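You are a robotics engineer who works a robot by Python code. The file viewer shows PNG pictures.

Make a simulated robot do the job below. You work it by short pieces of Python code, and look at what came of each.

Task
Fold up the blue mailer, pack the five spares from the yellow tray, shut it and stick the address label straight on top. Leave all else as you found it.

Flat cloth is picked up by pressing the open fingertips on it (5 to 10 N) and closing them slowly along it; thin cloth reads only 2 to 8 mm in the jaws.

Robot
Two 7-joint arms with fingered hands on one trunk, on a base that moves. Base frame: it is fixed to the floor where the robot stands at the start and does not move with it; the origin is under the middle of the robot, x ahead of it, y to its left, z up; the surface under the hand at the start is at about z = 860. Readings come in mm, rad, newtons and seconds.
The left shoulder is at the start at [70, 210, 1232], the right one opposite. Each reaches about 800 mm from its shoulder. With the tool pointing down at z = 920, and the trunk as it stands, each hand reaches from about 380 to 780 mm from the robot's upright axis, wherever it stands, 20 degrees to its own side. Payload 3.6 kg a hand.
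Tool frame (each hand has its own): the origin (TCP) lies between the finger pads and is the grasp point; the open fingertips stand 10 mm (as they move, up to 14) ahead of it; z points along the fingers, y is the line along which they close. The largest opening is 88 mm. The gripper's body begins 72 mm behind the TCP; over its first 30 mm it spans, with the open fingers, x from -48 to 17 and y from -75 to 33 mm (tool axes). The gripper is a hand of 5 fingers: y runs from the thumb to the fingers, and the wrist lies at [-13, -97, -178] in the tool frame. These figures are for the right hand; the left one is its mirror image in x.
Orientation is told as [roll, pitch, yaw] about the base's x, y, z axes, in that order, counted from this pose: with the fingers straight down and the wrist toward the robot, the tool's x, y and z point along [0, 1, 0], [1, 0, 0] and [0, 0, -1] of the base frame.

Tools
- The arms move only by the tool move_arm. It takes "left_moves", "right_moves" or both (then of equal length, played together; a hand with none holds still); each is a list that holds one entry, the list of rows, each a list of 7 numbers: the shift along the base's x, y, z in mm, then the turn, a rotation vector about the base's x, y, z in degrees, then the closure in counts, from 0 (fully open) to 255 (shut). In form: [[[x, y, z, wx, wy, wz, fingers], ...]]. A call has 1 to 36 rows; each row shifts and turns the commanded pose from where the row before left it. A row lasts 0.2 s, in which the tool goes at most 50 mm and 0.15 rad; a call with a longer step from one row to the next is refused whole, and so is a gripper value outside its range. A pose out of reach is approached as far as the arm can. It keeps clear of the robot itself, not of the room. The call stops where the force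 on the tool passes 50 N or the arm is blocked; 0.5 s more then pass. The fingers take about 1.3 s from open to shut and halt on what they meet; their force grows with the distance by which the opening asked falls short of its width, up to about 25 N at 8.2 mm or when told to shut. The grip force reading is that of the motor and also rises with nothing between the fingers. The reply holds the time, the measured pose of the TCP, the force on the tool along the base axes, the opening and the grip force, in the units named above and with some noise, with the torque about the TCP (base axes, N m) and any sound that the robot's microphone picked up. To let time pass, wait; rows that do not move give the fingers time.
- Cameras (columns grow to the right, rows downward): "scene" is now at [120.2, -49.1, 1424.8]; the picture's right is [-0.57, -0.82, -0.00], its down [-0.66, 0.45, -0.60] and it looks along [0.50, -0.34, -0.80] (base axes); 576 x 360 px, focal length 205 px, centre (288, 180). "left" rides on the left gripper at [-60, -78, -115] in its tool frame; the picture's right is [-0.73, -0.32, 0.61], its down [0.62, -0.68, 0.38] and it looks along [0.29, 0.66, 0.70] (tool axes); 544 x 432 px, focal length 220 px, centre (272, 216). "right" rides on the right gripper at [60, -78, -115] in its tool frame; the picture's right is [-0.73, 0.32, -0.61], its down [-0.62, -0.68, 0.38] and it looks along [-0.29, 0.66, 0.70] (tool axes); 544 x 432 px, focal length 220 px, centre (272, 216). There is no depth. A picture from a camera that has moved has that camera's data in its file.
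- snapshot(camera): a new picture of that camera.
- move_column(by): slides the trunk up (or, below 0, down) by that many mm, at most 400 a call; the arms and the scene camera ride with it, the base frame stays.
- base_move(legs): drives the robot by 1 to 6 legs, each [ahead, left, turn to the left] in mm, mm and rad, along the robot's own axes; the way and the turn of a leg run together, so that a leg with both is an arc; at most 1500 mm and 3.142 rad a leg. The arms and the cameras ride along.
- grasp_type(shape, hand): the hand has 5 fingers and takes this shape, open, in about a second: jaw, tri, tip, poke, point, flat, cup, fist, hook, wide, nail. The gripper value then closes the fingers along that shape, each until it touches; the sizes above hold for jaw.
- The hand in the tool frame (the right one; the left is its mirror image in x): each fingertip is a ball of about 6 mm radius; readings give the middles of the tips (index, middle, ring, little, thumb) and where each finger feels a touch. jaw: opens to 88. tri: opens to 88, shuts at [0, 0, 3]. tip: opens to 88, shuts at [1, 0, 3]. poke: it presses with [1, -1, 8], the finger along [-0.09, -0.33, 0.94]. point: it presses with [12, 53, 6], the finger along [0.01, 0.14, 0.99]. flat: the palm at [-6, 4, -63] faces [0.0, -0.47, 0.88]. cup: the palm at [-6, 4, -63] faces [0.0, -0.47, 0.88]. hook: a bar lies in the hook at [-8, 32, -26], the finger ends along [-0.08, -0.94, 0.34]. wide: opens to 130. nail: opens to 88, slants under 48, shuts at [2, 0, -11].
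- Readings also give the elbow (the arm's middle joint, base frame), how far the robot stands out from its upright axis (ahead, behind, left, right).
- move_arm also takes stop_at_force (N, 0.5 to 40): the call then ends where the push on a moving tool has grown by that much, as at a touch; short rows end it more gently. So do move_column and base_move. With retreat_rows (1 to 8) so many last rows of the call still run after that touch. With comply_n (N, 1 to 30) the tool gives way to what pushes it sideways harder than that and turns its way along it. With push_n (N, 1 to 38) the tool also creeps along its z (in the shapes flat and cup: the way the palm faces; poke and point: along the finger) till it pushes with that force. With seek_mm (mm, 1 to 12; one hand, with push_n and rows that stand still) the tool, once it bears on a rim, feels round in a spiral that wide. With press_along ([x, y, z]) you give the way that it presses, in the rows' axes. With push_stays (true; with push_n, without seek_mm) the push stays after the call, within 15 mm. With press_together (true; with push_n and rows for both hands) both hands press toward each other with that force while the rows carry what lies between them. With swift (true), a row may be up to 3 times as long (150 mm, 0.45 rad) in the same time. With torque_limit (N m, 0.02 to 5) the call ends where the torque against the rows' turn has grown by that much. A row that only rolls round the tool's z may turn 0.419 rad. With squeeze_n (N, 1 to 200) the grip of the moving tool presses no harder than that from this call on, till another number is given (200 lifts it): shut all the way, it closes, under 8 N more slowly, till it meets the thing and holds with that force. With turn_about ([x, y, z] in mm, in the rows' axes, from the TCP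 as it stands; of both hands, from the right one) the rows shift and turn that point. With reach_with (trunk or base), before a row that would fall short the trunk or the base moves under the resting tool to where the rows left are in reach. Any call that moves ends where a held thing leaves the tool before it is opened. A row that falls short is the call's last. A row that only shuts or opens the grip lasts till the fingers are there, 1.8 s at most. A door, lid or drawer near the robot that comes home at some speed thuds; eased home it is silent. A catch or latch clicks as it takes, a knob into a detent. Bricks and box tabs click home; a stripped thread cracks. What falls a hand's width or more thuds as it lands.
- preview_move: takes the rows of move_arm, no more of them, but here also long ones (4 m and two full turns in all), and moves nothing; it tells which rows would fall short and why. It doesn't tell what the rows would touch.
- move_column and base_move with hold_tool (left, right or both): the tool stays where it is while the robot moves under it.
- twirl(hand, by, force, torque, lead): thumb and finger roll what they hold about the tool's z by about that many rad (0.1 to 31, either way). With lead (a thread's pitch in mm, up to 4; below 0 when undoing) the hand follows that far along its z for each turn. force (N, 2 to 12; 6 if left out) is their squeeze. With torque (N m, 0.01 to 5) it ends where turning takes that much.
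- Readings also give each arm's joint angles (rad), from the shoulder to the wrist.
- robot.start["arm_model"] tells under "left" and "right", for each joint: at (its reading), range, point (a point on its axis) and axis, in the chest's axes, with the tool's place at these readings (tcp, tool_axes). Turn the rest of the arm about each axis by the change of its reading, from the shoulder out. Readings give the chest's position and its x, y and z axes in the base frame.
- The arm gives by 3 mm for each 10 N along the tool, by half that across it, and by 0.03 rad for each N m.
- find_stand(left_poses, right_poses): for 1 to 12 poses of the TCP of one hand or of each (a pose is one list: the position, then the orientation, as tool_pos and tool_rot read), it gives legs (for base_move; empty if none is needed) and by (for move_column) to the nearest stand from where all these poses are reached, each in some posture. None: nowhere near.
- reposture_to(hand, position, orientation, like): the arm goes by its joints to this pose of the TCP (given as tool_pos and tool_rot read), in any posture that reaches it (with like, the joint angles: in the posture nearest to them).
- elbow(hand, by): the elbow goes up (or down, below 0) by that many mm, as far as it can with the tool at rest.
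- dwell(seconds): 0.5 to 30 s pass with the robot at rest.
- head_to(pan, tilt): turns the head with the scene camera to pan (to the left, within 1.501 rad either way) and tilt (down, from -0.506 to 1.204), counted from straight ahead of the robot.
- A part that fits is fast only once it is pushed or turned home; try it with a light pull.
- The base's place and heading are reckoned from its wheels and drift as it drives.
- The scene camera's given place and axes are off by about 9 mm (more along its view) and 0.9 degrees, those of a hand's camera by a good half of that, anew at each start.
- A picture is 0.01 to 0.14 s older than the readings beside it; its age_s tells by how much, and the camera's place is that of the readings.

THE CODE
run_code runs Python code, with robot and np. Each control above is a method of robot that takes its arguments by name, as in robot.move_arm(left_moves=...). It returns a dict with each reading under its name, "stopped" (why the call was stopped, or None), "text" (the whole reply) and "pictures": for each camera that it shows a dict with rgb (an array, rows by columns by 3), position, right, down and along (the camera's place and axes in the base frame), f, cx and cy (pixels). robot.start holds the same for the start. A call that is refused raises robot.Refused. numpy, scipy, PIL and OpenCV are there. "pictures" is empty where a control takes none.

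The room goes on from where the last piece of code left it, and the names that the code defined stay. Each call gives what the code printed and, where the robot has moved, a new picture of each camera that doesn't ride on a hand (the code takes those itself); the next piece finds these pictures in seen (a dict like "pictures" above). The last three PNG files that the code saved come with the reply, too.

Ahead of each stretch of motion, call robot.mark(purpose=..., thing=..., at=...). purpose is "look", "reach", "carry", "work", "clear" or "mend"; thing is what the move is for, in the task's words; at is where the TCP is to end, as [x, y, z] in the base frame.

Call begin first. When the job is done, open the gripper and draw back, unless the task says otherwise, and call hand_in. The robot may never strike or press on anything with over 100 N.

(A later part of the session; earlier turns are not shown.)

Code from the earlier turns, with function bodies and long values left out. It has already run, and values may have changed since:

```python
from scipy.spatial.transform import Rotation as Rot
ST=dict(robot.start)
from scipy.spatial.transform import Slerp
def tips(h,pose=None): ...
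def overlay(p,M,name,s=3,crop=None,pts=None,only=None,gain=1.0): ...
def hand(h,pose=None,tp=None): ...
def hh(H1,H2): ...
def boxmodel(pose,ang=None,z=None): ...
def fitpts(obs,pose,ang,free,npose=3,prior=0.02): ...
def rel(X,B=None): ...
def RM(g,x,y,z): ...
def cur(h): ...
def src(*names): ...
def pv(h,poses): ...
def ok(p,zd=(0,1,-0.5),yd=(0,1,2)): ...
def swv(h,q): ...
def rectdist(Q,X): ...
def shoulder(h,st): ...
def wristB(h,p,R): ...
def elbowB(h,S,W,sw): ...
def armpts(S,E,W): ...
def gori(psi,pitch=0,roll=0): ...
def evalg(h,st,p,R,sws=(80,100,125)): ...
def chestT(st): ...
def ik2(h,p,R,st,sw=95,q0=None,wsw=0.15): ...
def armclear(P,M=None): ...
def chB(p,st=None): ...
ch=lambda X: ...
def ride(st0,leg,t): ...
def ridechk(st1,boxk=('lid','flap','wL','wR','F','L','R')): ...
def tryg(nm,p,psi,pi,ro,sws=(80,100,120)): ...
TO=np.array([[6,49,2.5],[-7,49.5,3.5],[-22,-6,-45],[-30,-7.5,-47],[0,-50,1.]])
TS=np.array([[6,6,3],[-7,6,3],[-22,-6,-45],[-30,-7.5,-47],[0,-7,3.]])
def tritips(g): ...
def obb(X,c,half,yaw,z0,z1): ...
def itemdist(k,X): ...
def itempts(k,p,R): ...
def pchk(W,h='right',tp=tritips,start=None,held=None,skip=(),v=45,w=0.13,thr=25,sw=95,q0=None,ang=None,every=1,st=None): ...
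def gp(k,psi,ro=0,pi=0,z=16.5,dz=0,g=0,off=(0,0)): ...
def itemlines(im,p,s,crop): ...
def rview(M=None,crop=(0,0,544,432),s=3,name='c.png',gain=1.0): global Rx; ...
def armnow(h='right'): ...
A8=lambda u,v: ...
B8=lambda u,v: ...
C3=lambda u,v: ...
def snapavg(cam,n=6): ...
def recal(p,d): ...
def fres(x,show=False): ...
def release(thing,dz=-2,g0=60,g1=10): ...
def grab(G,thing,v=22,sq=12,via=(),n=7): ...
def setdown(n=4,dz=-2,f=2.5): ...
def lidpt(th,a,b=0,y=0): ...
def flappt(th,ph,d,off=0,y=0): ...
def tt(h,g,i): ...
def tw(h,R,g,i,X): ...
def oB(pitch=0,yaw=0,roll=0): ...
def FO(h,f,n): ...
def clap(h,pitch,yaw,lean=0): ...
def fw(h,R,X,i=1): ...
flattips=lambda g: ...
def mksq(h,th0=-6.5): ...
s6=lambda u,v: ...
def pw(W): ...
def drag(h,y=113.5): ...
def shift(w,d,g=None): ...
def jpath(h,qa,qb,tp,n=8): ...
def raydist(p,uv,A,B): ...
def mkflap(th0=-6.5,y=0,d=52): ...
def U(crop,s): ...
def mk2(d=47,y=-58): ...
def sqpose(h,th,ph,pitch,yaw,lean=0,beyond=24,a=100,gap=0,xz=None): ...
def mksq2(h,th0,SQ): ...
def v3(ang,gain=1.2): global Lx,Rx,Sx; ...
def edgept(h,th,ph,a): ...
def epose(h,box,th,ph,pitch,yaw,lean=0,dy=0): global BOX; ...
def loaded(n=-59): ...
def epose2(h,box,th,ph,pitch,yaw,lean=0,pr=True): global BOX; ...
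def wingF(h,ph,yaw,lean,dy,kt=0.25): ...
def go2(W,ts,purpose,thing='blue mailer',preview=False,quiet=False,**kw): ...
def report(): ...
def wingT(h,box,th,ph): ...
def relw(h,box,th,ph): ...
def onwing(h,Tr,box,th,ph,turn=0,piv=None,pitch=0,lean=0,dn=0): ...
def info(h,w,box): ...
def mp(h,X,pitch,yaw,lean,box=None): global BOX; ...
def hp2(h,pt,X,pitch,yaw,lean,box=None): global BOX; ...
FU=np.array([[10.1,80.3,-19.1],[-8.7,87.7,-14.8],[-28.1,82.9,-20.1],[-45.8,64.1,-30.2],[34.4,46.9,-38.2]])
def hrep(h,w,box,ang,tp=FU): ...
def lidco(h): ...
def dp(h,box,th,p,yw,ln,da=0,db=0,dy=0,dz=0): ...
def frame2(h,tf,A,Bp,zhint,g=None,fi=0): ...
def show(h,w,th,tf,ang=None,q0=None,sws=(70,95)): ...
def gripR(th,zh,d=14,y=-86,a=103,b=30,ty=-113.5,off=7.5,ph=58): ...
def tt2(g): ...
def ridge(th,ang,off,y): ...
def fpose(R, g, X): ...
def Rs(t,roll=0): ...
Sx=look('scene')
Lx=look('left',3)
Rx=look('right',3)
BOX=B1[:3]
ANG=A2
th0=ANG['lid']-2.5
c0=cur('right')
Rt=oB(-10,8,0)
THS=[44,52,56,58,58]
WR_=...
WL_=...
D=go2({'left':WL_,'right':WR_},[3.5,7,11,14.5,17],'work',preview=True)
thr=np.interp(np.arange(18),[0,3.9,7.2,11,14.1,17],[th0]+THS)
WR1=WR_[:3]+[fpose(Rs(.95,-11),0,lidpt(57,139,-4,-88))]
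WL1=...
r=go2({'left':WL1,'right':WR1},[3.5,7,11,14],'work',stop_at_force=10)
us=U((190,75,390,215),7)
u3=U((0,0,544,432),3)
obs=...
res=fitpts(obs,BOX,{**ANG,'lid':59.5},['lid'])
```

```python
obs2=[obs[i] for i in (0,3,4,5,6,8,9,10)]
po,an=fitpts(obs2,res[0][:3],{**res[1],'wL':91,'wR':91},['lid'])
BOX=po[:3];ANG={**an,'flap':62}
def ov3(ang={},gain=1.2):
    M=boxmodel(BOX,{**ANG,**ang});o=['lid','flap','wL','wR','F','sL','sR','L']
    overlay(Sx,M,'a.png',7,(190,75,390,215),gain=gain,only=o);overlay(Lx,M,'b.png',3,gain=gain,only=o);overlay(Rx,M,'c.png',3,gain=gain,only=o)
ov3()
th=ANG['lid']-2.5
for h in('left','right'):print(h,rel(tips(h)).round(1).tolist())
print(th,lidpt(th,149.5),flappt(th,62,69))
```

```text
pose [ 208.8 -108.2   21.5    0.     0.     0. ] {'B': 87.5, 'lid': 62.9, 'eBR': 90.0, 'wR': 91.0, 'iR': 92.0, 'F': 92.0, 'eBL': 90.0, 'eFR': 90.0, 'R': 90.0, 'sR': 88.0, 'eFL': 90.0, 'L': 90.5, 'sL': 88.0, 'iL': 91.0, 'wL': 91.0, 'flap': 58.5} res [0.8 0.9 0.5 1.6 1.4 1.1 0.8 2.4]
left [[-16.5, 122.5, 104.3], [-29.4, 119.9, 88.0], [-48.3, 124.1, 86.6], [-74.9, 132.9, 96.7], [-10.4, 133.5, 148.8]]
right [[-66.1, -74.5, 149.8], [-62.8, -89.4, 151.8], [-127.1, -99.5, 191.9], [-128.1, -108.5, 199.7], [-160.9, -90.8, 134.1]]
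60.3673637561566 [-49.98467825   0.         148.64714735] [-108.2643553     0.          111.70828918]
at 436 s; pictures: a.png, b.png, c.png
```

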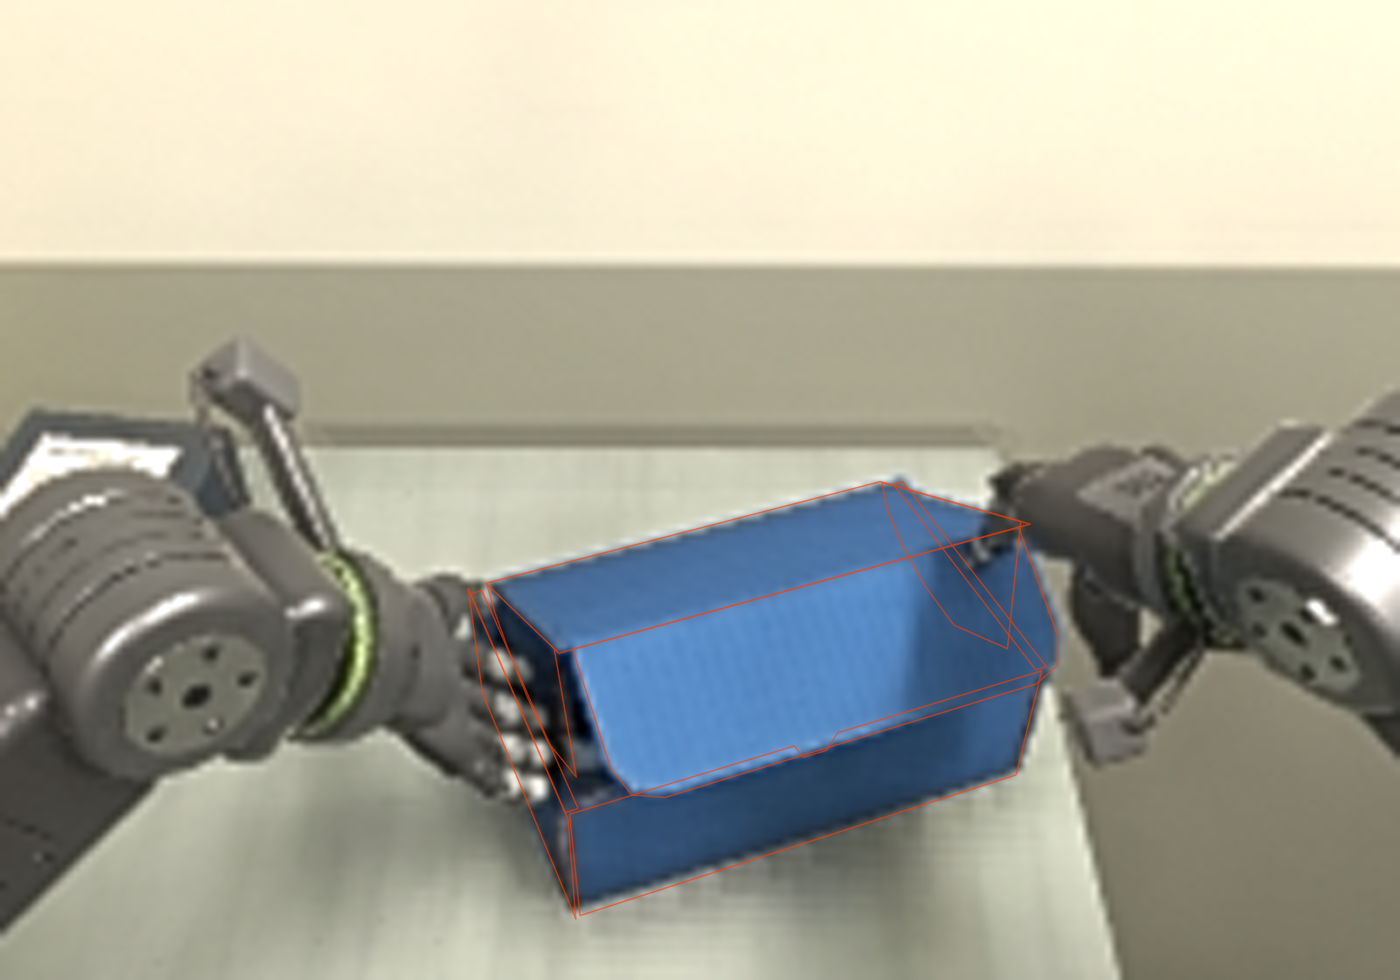

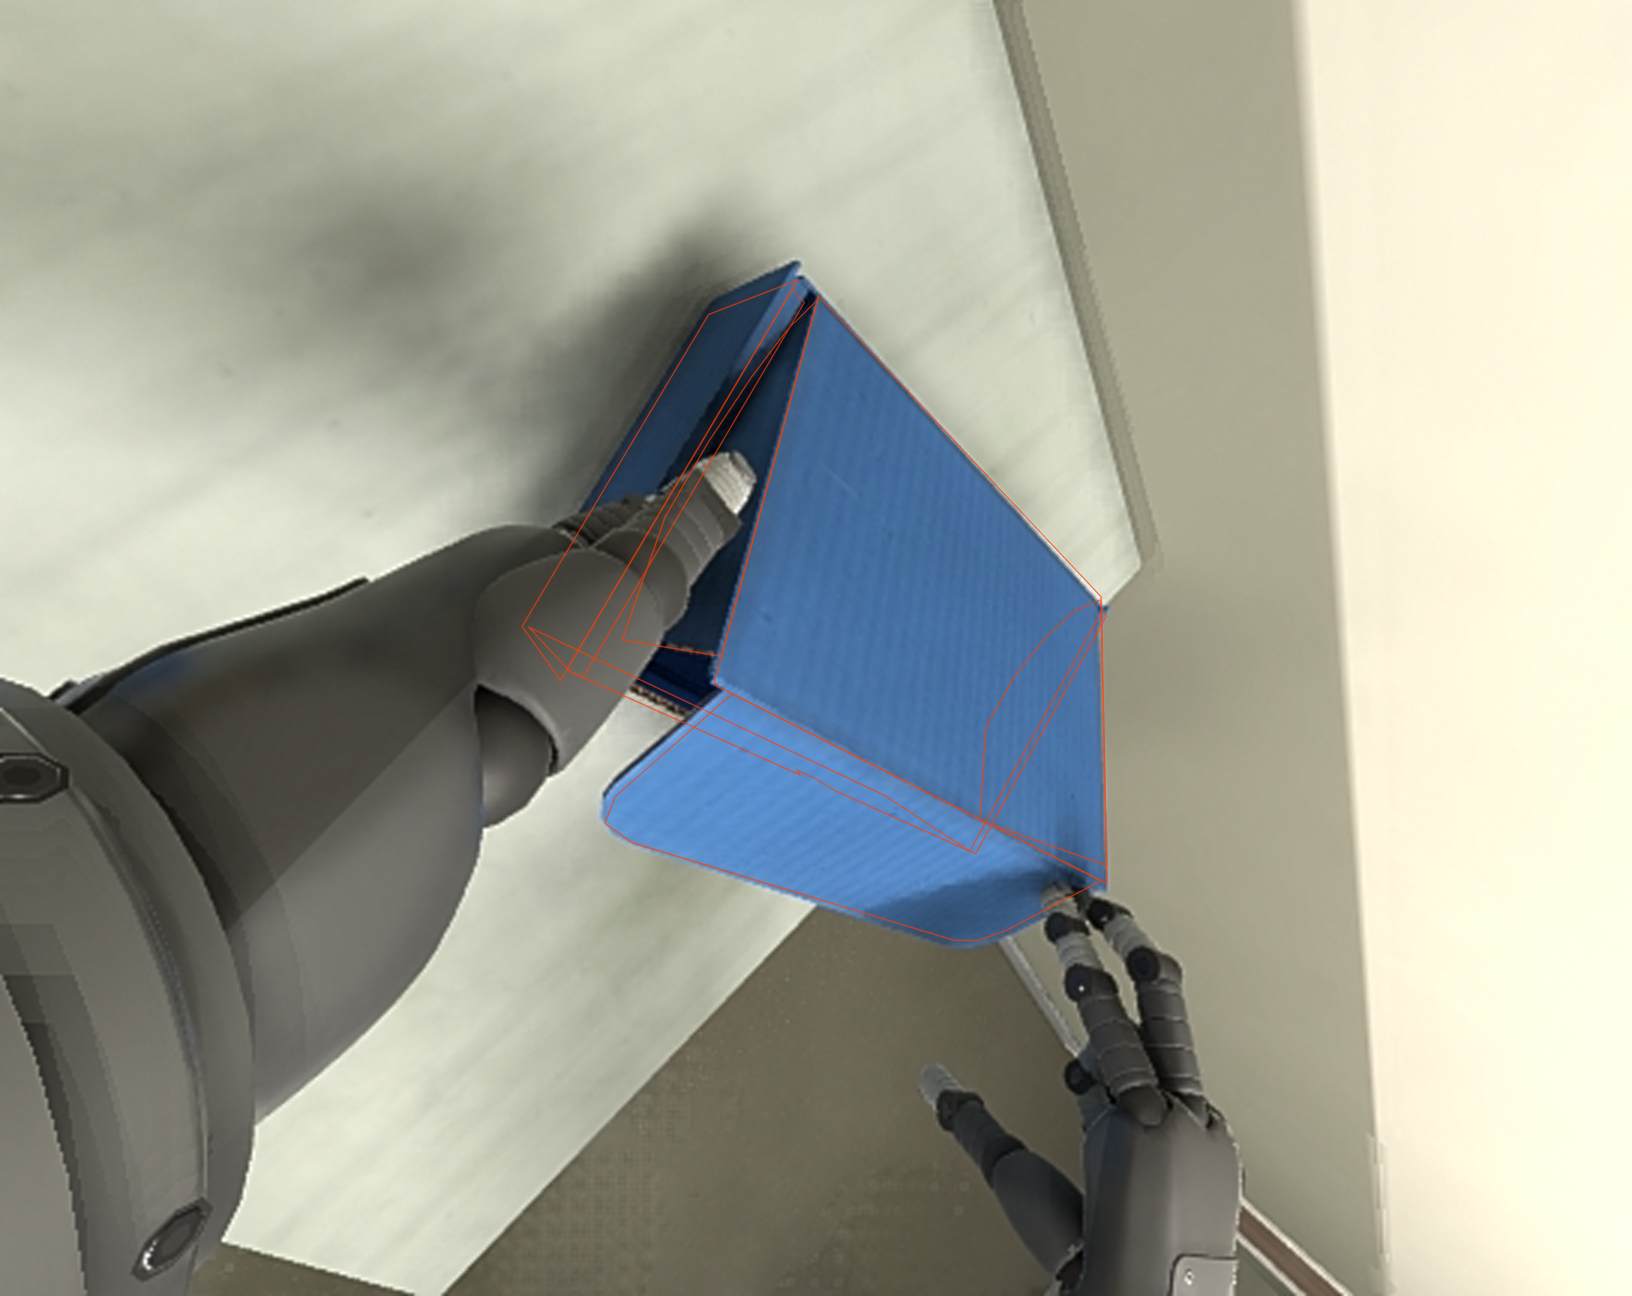

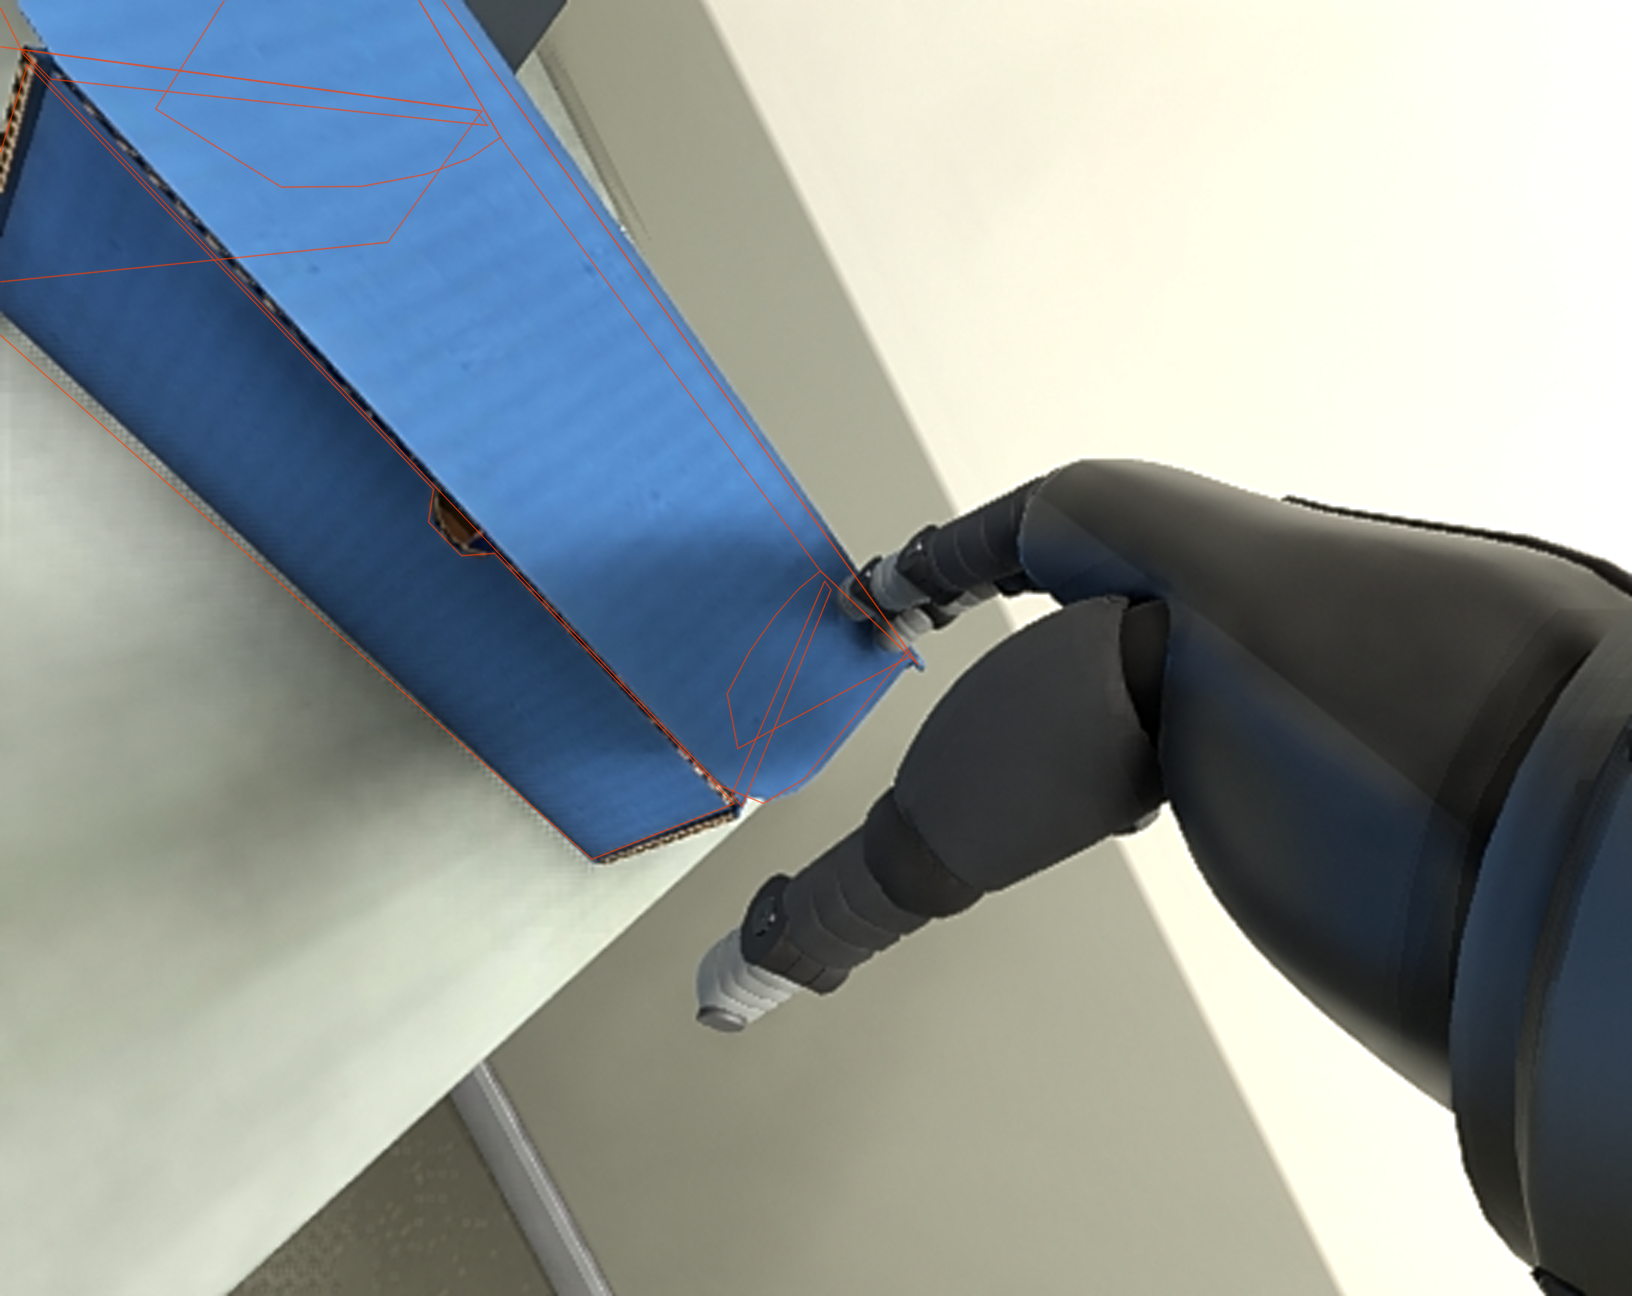

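```python
w=mp('left',(-29,119,86),62,3,15)
print(rel(np.array(ST['left_fingertips'])@w[1].T+w[0]).round(1))
hrep('left',w,BOX,{})
D=go2({'left':[w]},[3],'work',preview=True)
print([np.linalg.norm(Rot.from_matrix(D['left'][i+1][1]@D['left'][i][1].T).as_rotvec()).round(3) for i in range(3)])
```

```text
[[-16.8 124.5 101.6]
 [-29.1 119.8  85.4]
 [-48.4 120.7  84. ]
 [-76.1 124.7  94. ]
 [-12.7 136.2 146.2]]
   {'wL:middle': 1, 'sL:middle': 3, 'sL:ring': -1}
every row is in reach
[np.float64(0.041), np.float64(0.091), np.float64(0.041)]
at 436 s; pictures: scene
```

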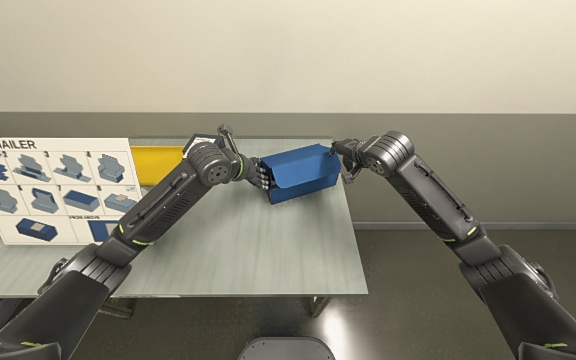

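```python
w=mp('left',(-29,118,86),62,3,15)
r=go2({'left':[w]},[4],'work',push_n=12,press_along=[0,0,-1],push_stays=True)
print(rel(tips('left')).round(1).tolist(),ST['left_touch'])
v3({})
```

```text
t 437.1 stopped None
left B [123.4 -50.8 161.1] rot [-1.18   1.052  0.679] F [-4.7  3.  13.2] gap 0.2 gf 0.1 q [ 0.63  0.48 -0.74  1.98  0.6  -1.25  2.79]
right B [ 135.1 -229.2  149.2] rot [-0.194 -0.199  0.25 ] F [ 0.1 -0.6  2. ] gap 86.9 gf 0.2 q [ 0.67  0.63 -0.63  1.96  0.54 -1.3   0.28]
 err left [-2.5  0.7 -7.3] [ 1.   0.1 -0. ]
['left_still pressing with: 12', 'left_touch: [-, [11.8, 93.5, -14.1], [29.0, 86.4, -17.4], -, -]', 'right_touch: [-, [-4.4, 54.3, 9.2], -, -, -]']
[[-18.6, 126.1, 95.2], [-29.5, 120.5, 79.7], [-49.1, 120.1, 79.6], [-77.9, 126.5, 87.3], [-14.6, 137.0, 139.9]] [None, [11.8, 93.5, -14.1], [29.0, 86.4, -17.4], None, None]
at 437 s; pictures: scene, a.png, b.png, c.png
```

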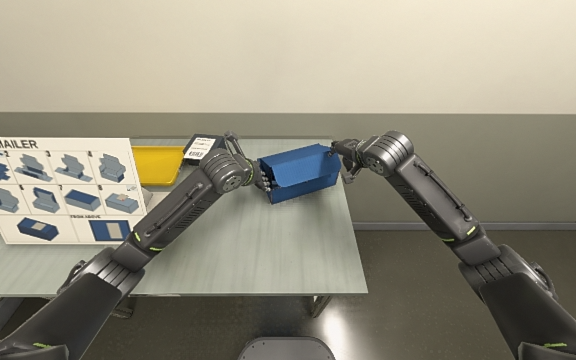

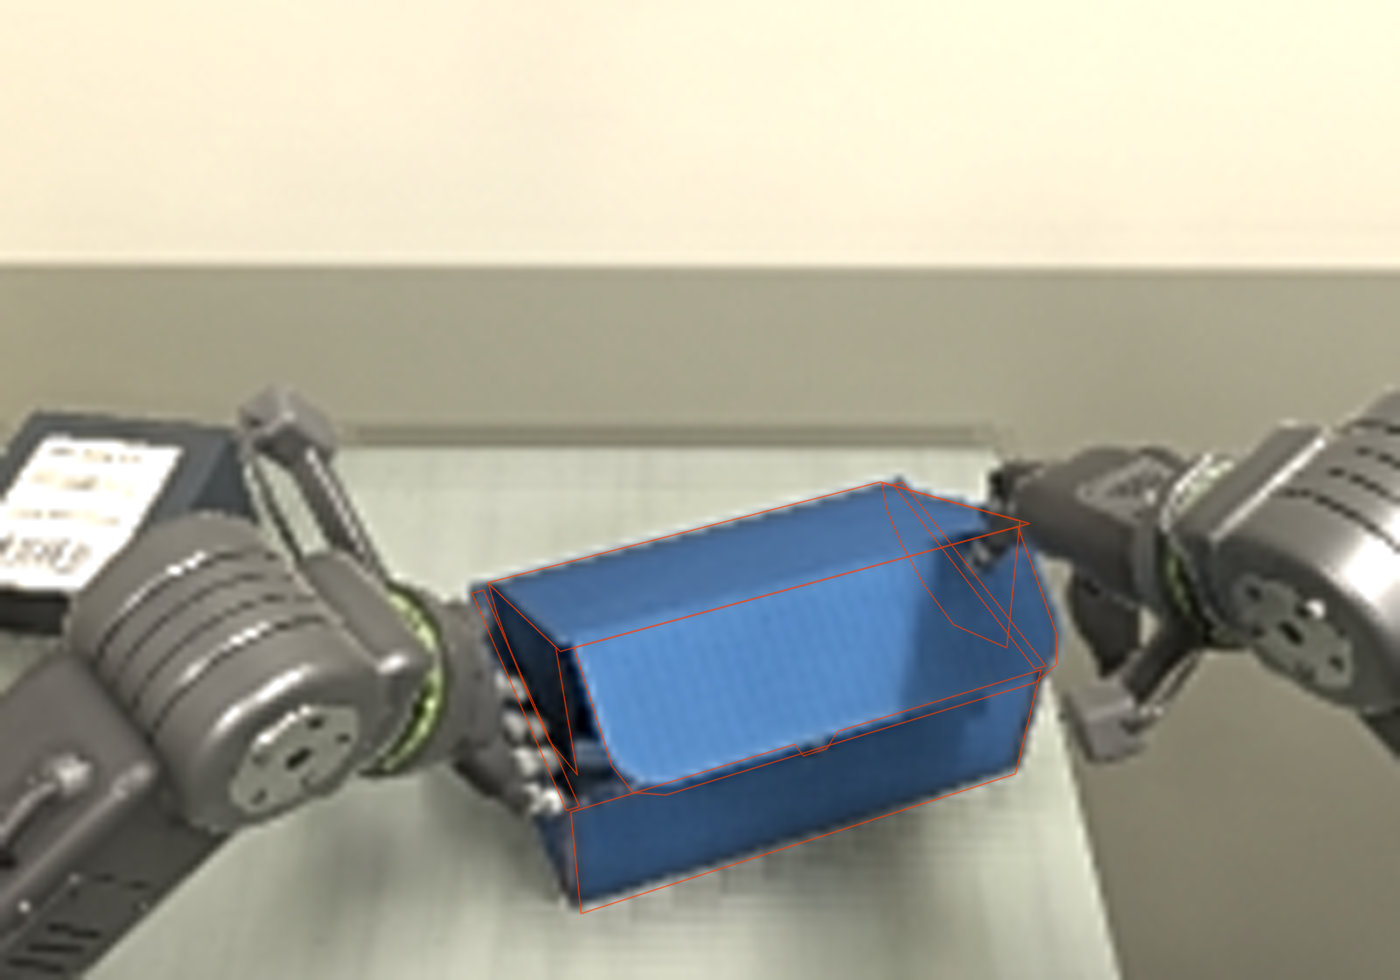

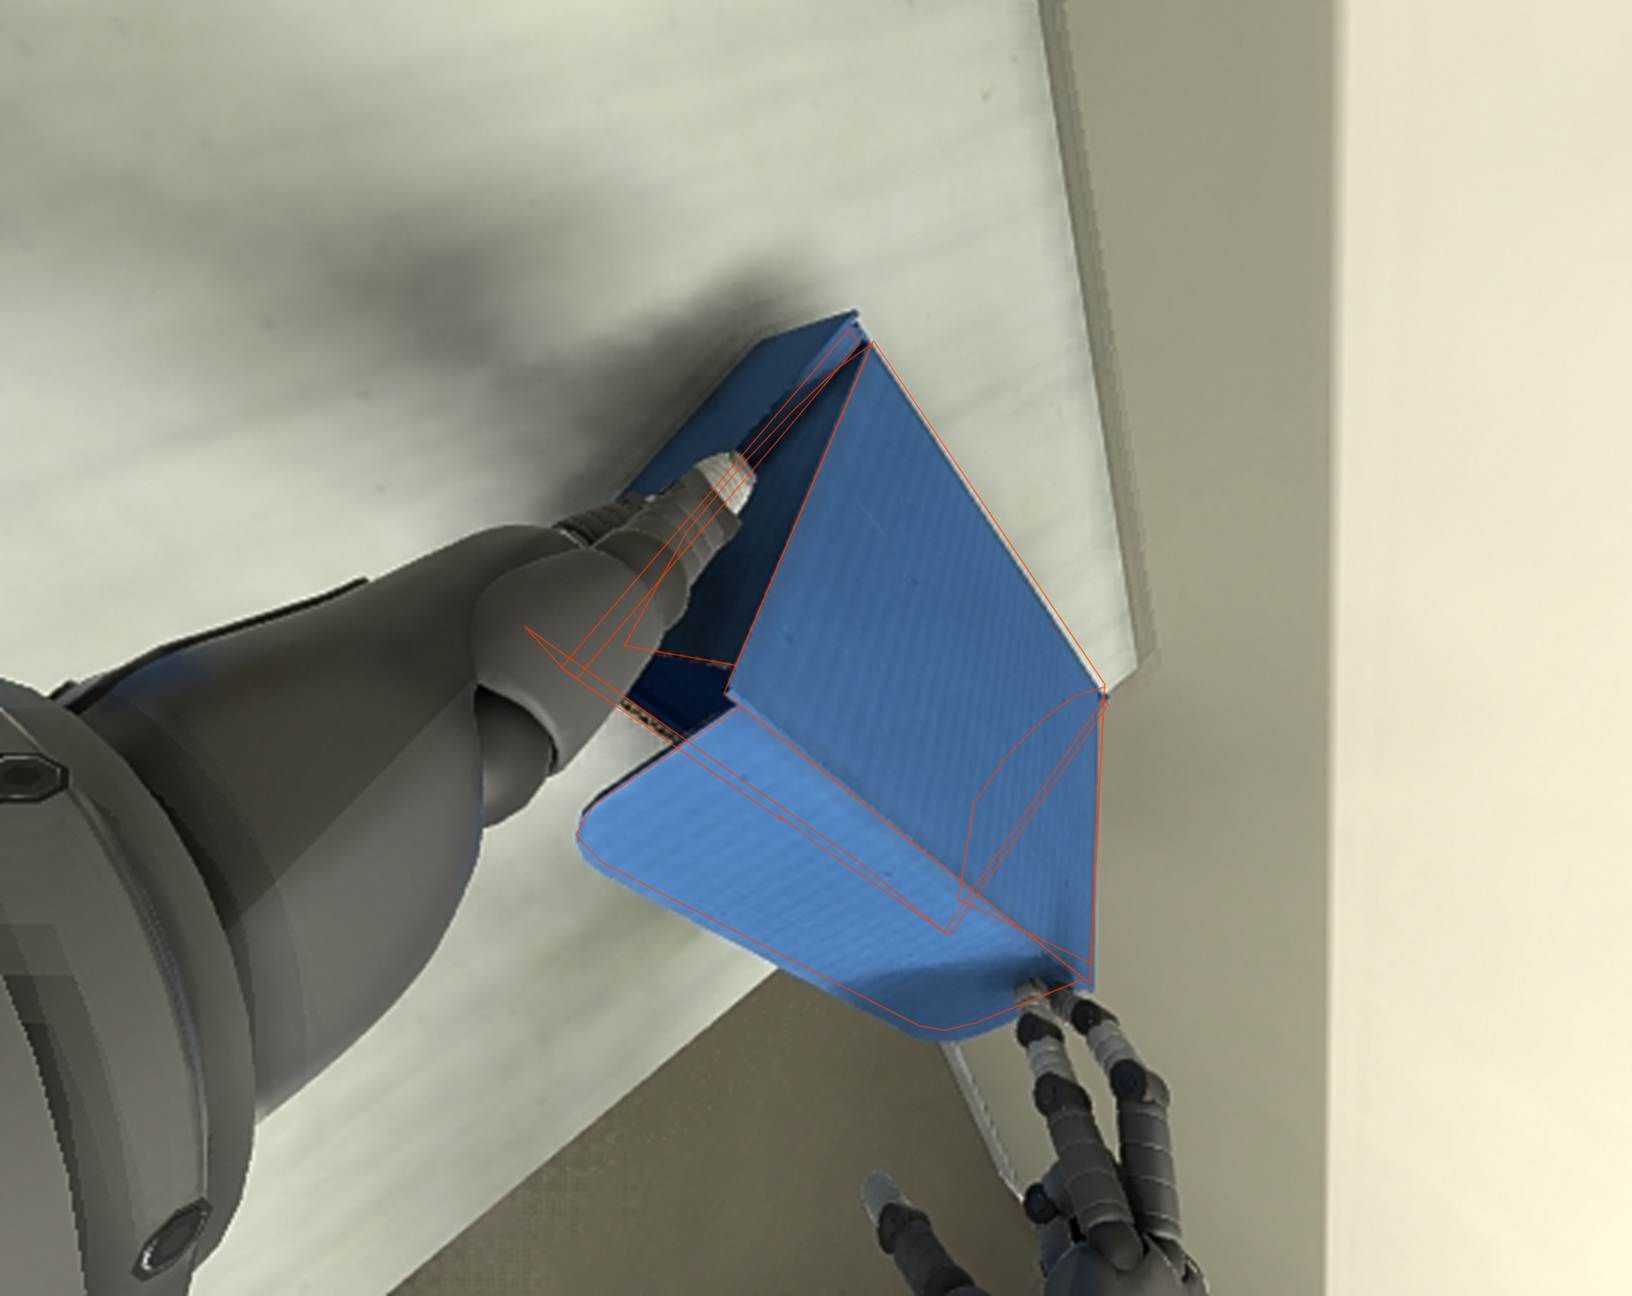

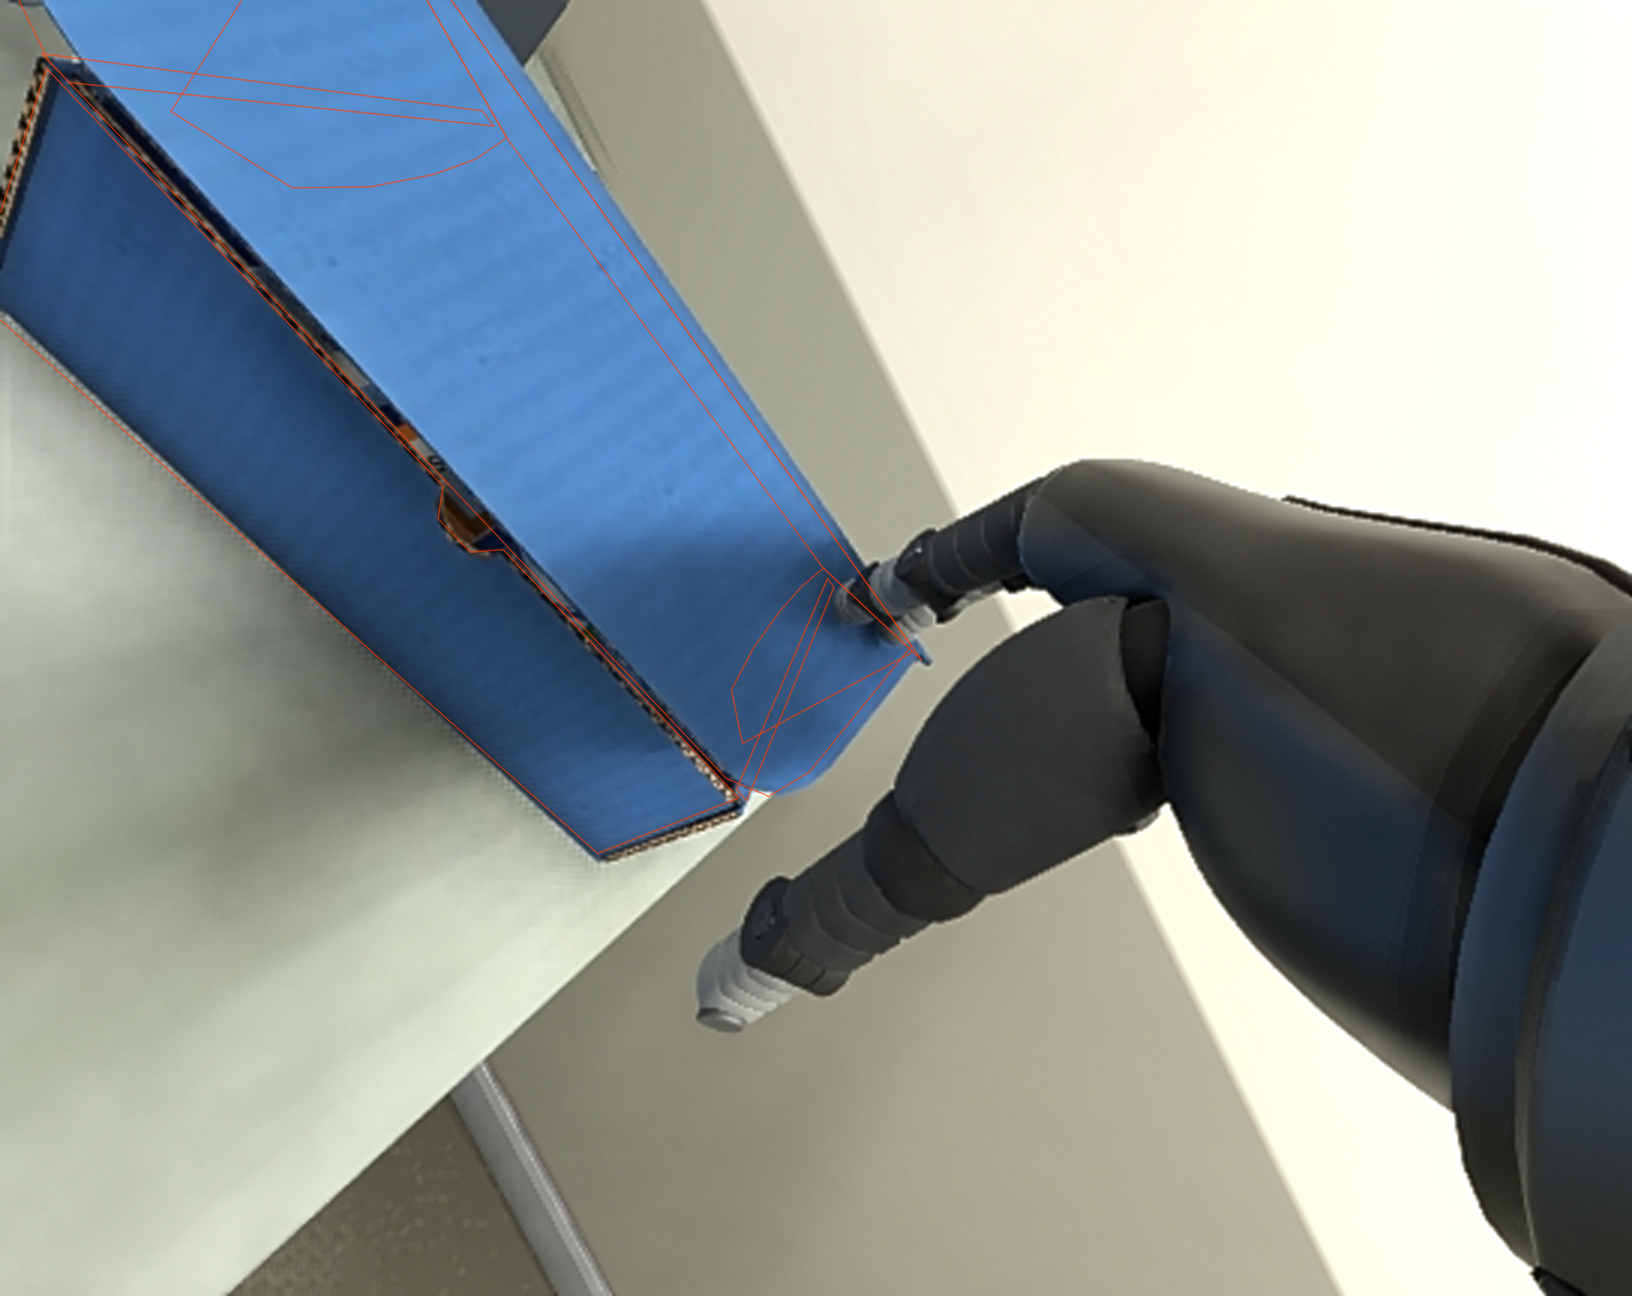

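```python
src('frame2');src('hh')
print(TO.round(1),TS.round(1))
c0=cur('right');Rt=oB(-10,2,0);sl=Slerp([0,1],Rot.from_matrix([c0[1],Rt]))
Z=Rot.from_euler('z',-BOX[2],degrees=True).as_matrix()
print((Z@c0[1]).round(2))
THS=[56,55,56.5,58]
W2=[fpose(Rs(.25),0,flappt(56,58,8,4.5,-66)),fpose(Rs(.5),0,ridge(55,5,4.5,-48)),fpose(Rs(.8),0,lidpt(56.5,143,-4.5,-30)),fpose(Rs(1),0,lidpt(58,136,-4.5,-18))]
q0=np.array(ST['right_joint angles'])
for w,t_ in zip(W2,THS):
    T=rel(tritips(w[2])@w[1].T+w[0]);print(T[[0,1,4]].round().tolist(),'tip',flappt(t_,56,69)[[0,2]].round())
    show('right',w,t_,tritips,{'wL':91,'wR':91,'flap':57},q0=q0,sws=(swv('right',q0)[0],))
```

```text
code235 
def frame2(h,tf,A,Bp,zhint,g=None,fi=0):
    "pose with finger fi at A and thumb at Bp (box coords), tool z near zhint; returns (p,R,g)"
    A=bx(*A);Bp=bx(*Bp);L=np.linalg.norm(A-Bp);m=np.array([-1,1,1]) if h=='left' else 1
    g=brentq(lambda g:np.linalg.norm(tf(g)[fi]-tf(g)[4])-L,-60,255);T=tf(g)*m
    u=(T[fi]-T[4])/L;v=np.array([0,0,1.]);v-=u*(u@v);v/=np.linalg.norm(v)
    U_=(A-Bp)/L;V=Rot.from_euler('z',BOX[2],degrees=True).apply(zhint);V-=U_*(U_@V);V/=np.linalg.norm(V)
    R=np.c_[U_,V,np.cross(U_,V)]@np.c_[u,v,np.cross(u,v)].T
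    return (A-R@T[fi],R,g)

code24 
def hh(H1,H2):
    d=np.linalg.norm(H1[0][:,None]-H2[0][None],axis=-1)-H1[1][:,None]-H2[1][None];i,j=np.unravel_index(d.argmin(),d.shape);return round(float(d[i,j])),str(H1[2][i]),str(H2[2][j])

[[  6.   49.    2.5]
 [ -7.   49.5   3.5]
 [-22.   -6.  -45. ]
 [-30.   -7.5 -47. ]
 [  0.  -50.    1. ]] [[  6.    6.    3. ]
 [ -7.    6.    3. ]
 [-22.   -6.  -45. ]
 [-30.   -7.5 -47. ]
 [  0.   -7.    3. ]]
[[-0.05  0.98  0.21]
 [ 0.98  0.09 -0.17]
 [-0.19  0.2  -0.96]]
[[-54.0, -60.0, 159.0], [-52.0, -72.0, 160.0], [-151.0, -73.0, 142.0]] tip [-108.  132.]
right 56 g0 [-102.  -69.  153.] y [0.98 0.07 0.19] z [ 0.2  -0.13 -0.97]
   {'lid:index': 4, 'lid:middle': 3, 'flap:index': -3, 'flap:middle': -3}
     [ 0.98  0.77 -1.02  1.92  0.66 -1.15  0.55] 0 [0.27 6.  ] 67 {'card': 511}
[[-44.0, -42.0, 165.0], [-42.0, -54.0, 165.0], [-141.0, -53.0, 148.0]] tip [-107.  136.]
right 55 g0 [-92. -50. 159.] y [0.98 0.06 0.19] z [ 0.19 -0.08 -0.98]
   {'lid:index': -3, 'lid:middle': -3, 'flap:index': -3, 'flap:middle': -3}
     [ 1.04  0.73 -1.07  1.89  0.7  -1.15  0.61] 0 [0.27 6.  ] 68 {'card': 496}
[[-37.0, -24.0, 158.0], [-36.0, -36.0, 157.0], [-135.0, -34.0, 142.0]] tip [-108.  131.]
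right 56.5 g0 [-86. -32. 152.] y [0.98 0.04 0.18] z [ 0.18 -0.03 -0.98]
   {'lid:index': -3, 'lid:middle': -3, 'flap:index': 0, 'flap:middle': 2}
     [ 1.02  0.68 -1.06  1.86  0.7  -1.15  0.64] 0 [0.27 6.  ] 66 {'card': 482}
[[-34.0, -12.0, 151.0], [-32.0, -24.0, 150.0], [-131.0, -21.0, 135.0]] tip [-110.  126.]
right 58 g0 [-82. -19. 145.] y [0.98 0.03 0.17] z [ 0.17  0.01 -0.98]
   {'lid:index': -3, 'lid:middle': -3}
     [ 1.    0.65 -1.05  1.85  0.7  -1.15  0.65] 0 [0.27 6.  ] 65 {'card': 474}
at 437 s; pictures: none, as the robot has not moved
```

```python
def pin(th,a,ph,d,off,y=-12,b=-4.5):
    A=lidpt(th,a,b,y);Bp=flappt(th,ph,d,off,y-6);u=(A-Bp);u/=np.linalg.norm(u)
    return frame2('right',tritips,A,Bp,[u[2],0,-u[0]])
k1=pin(56.5,137,56,60,13)
KS=[(56.5,137,56,60,13),(56,134,75,53,3),(56,129,95,47,1),(57,123,110,42,0),(62,123,110,42,0),(67,123,110,41,0)]
for k in KS:
    w=pin(*k);T=rel(tritips(w[2])@w[1].T+w[0]);print(k,T[[0,1,4]].round().tolist(),'tip',flappt(k[0],k[2],69)[[0,2]].round(),hh(hand('right',w,tritips(w[2])),hand('left',cur('left'),FU)))
    show('right',w,k[0],tritips,{'wL':91,'wR':91,'flap':k[2]},q0=q0,sws=(66,))
D=go2({'right':W2[:3]+[k1]},[2.5,5,7.5,10],'work',preview=True)
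```

```text
(56.5, 137, 56, 60, 13) [[-32.0, -12.0, 154.0], [-31.0, -25.0, 153.0], [-105.0, -18.0, 146.0]] tip [-108.  131.] (112, 'cam', 'collar')
right 56.5 g74 [-68. -18. 152.] y [ 0.99 -0.    0.12] z [ 0.12  0.   -0.99]
   {'lid:index': -3, 'lid:middle': -3}
     [ 1.17  0.63 -1.21  1.76  0.79 -1.14  0.74] 0 [0.28 6.  ] 72 {'card': 459}
(56, 134, 75, 53, 3) [[-29.0, -12.0, 153.0], [-28.0, -25.0, 153.0], [-86.0, -18.0, 126.0]] tip [-96. 113.] (111, 'cam', 'collar')
right 56 g104 [-58. -18. 142.] y [ 0.9  -0.    0.45] z [ 0.45  0.   -0.9 ]
   {'lid:index': -3, 'lid:middle': -3, 'flap:thumb': -5}
     [ 0.91  0.68 -1.09  1.88  0.33 -0.89  0.88] 0 [0.52 6.  ] 66 {'card': 473}
(56, 129, 95, 47, 1) [[-24.0, -12.0, 151.0], [-24.0, -25.0, 150.0], [-68.0, -18.0, 118.0]] tip [-77.  98.] (111, 'cam', 'collar')
right 56 g132 [-47. -18. 136.] y [ 0.79 -0.    0.62] z [ 0.62  0.   -0.79]
   {'lid:index': -3, 'lid:middle': -3, 'flap:thumb': -7}
     [ 0.82  0.68 -1.1   1.85 -0.03 -0.71  1.1 ] 0 [0.66 4.  ] 66 {'card': 475}
(57, 123, 110, 42, 0) [[-21.0, -12.0, 145.0], [-20.0, -25.0, 145.0], [-55.0, -18.0, 115.0]] tip [-61.  89.] (109, 'cam', 'palm')
right 57 g158 [-39. -18. 133.] y [ 0.74 -0.    0.67] z [ 0.67  0.   -0.74]
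   {'lid:index': -3, 'lid:middle': -3, 'flap:thumb': -7}
     [ 0.8   0.67 -1.12  1.81 -0.19 -0.65  1.22] 0 [0.7 4. ] 66 {'card': 473}
(62, 123, 110, 42, 0) [[-27.0, -12.0, 136.0], [-26.0, -25.0, 136.0], [-58.0, -18.0, 103.0]] tip [-62.  77.] (113, 'cam', 'palm')
right 62 g158 [-44. -18. 122.] y [ 0.68 -0.    0.73] z [ 0.73  0.   -0.68]
   {'lid:index': -3, 'lid:middle': -3, 'flap:thumb': -7}
     [ 0.73  0.67 -1.13  1.79 -0.45 -0.6   1.42] 0 [0.72 4.  ] 66 {'card': 475}
(67, 123, 110, 41, 0) [[-32.0, -12.0, 127.0], [-31.0, -25.0, 127.0], [-60.0, -18.0, 92.0]] tip [-61.  64.] (119, 'cam', 'palm')
right 67 g160 [-47. -18. 112.] y [ 0.62 -0.    0.78] z [ 0.78  0.   -0.62]
   {'lid:index': -3, 'lid:middle': -3, 'flap:thumb': -7}
     [ 0.69  0.67 -1.13  1.76 -0.71 -0.57  1.62] 0 [0.75 4.  ] 66 {'card': 477}
every row is in reach
at 437 s; pictures: scene
```

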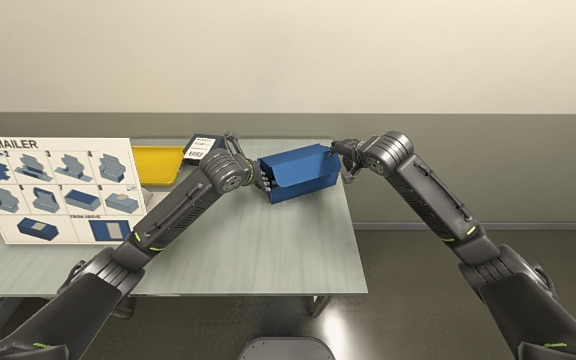

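```python
k1=pin(56.5,137,58,61,9)
r=go2({'right':W2[:3]+[k1]},[2.5,5,7.5,10],'work')
print(rel(tips('right')).round(1).tolist(),ST['right_touch'])
v3({'lid':59,'flap':57})
```

```text
t 439.7 stopped None
left B [125.4 -51.7 161.5] rot [-1.19  1.05  0.67] F [ 0.6  2.2 11.8] gap 0.2 gf 0.0 q [ 0.63  0.48 -0.74  1.98  0.59 -1.24  2.79]
right B [ 153.4 -149.7  152.6] rot [-0.002 -0.206  0.162] F [-1.1 -3.1  3.4] gap 66.4 gf 4.8 q [ 0.87  0.54 -0.86  1.83  0.58 -1.24  0.56]
 err right [ 1.1  0.1 -0.5] [-0.2 -0.1  0. ]
['left_still pressing with: 12', 'left_touch: [-, [13.4, 95.4, -17.6], [30.0, 86.7, -17.7], -, -]', 'right_touch: [-, [-4.7, 33.6, 9.1], -, -, -]']
[[-28.4, -11.9, 152.7], [-33.3, -26.3, 153.8], [-82.9, -39.1, 196.9], [-83.3, -48.4, 201.1], [-99.5, -18.1, 138.8]] [None, [-4.7, 33.6, 9.1], None, None, None]
at 440 s; pictures: scene, a.png, b.png, c.png
```

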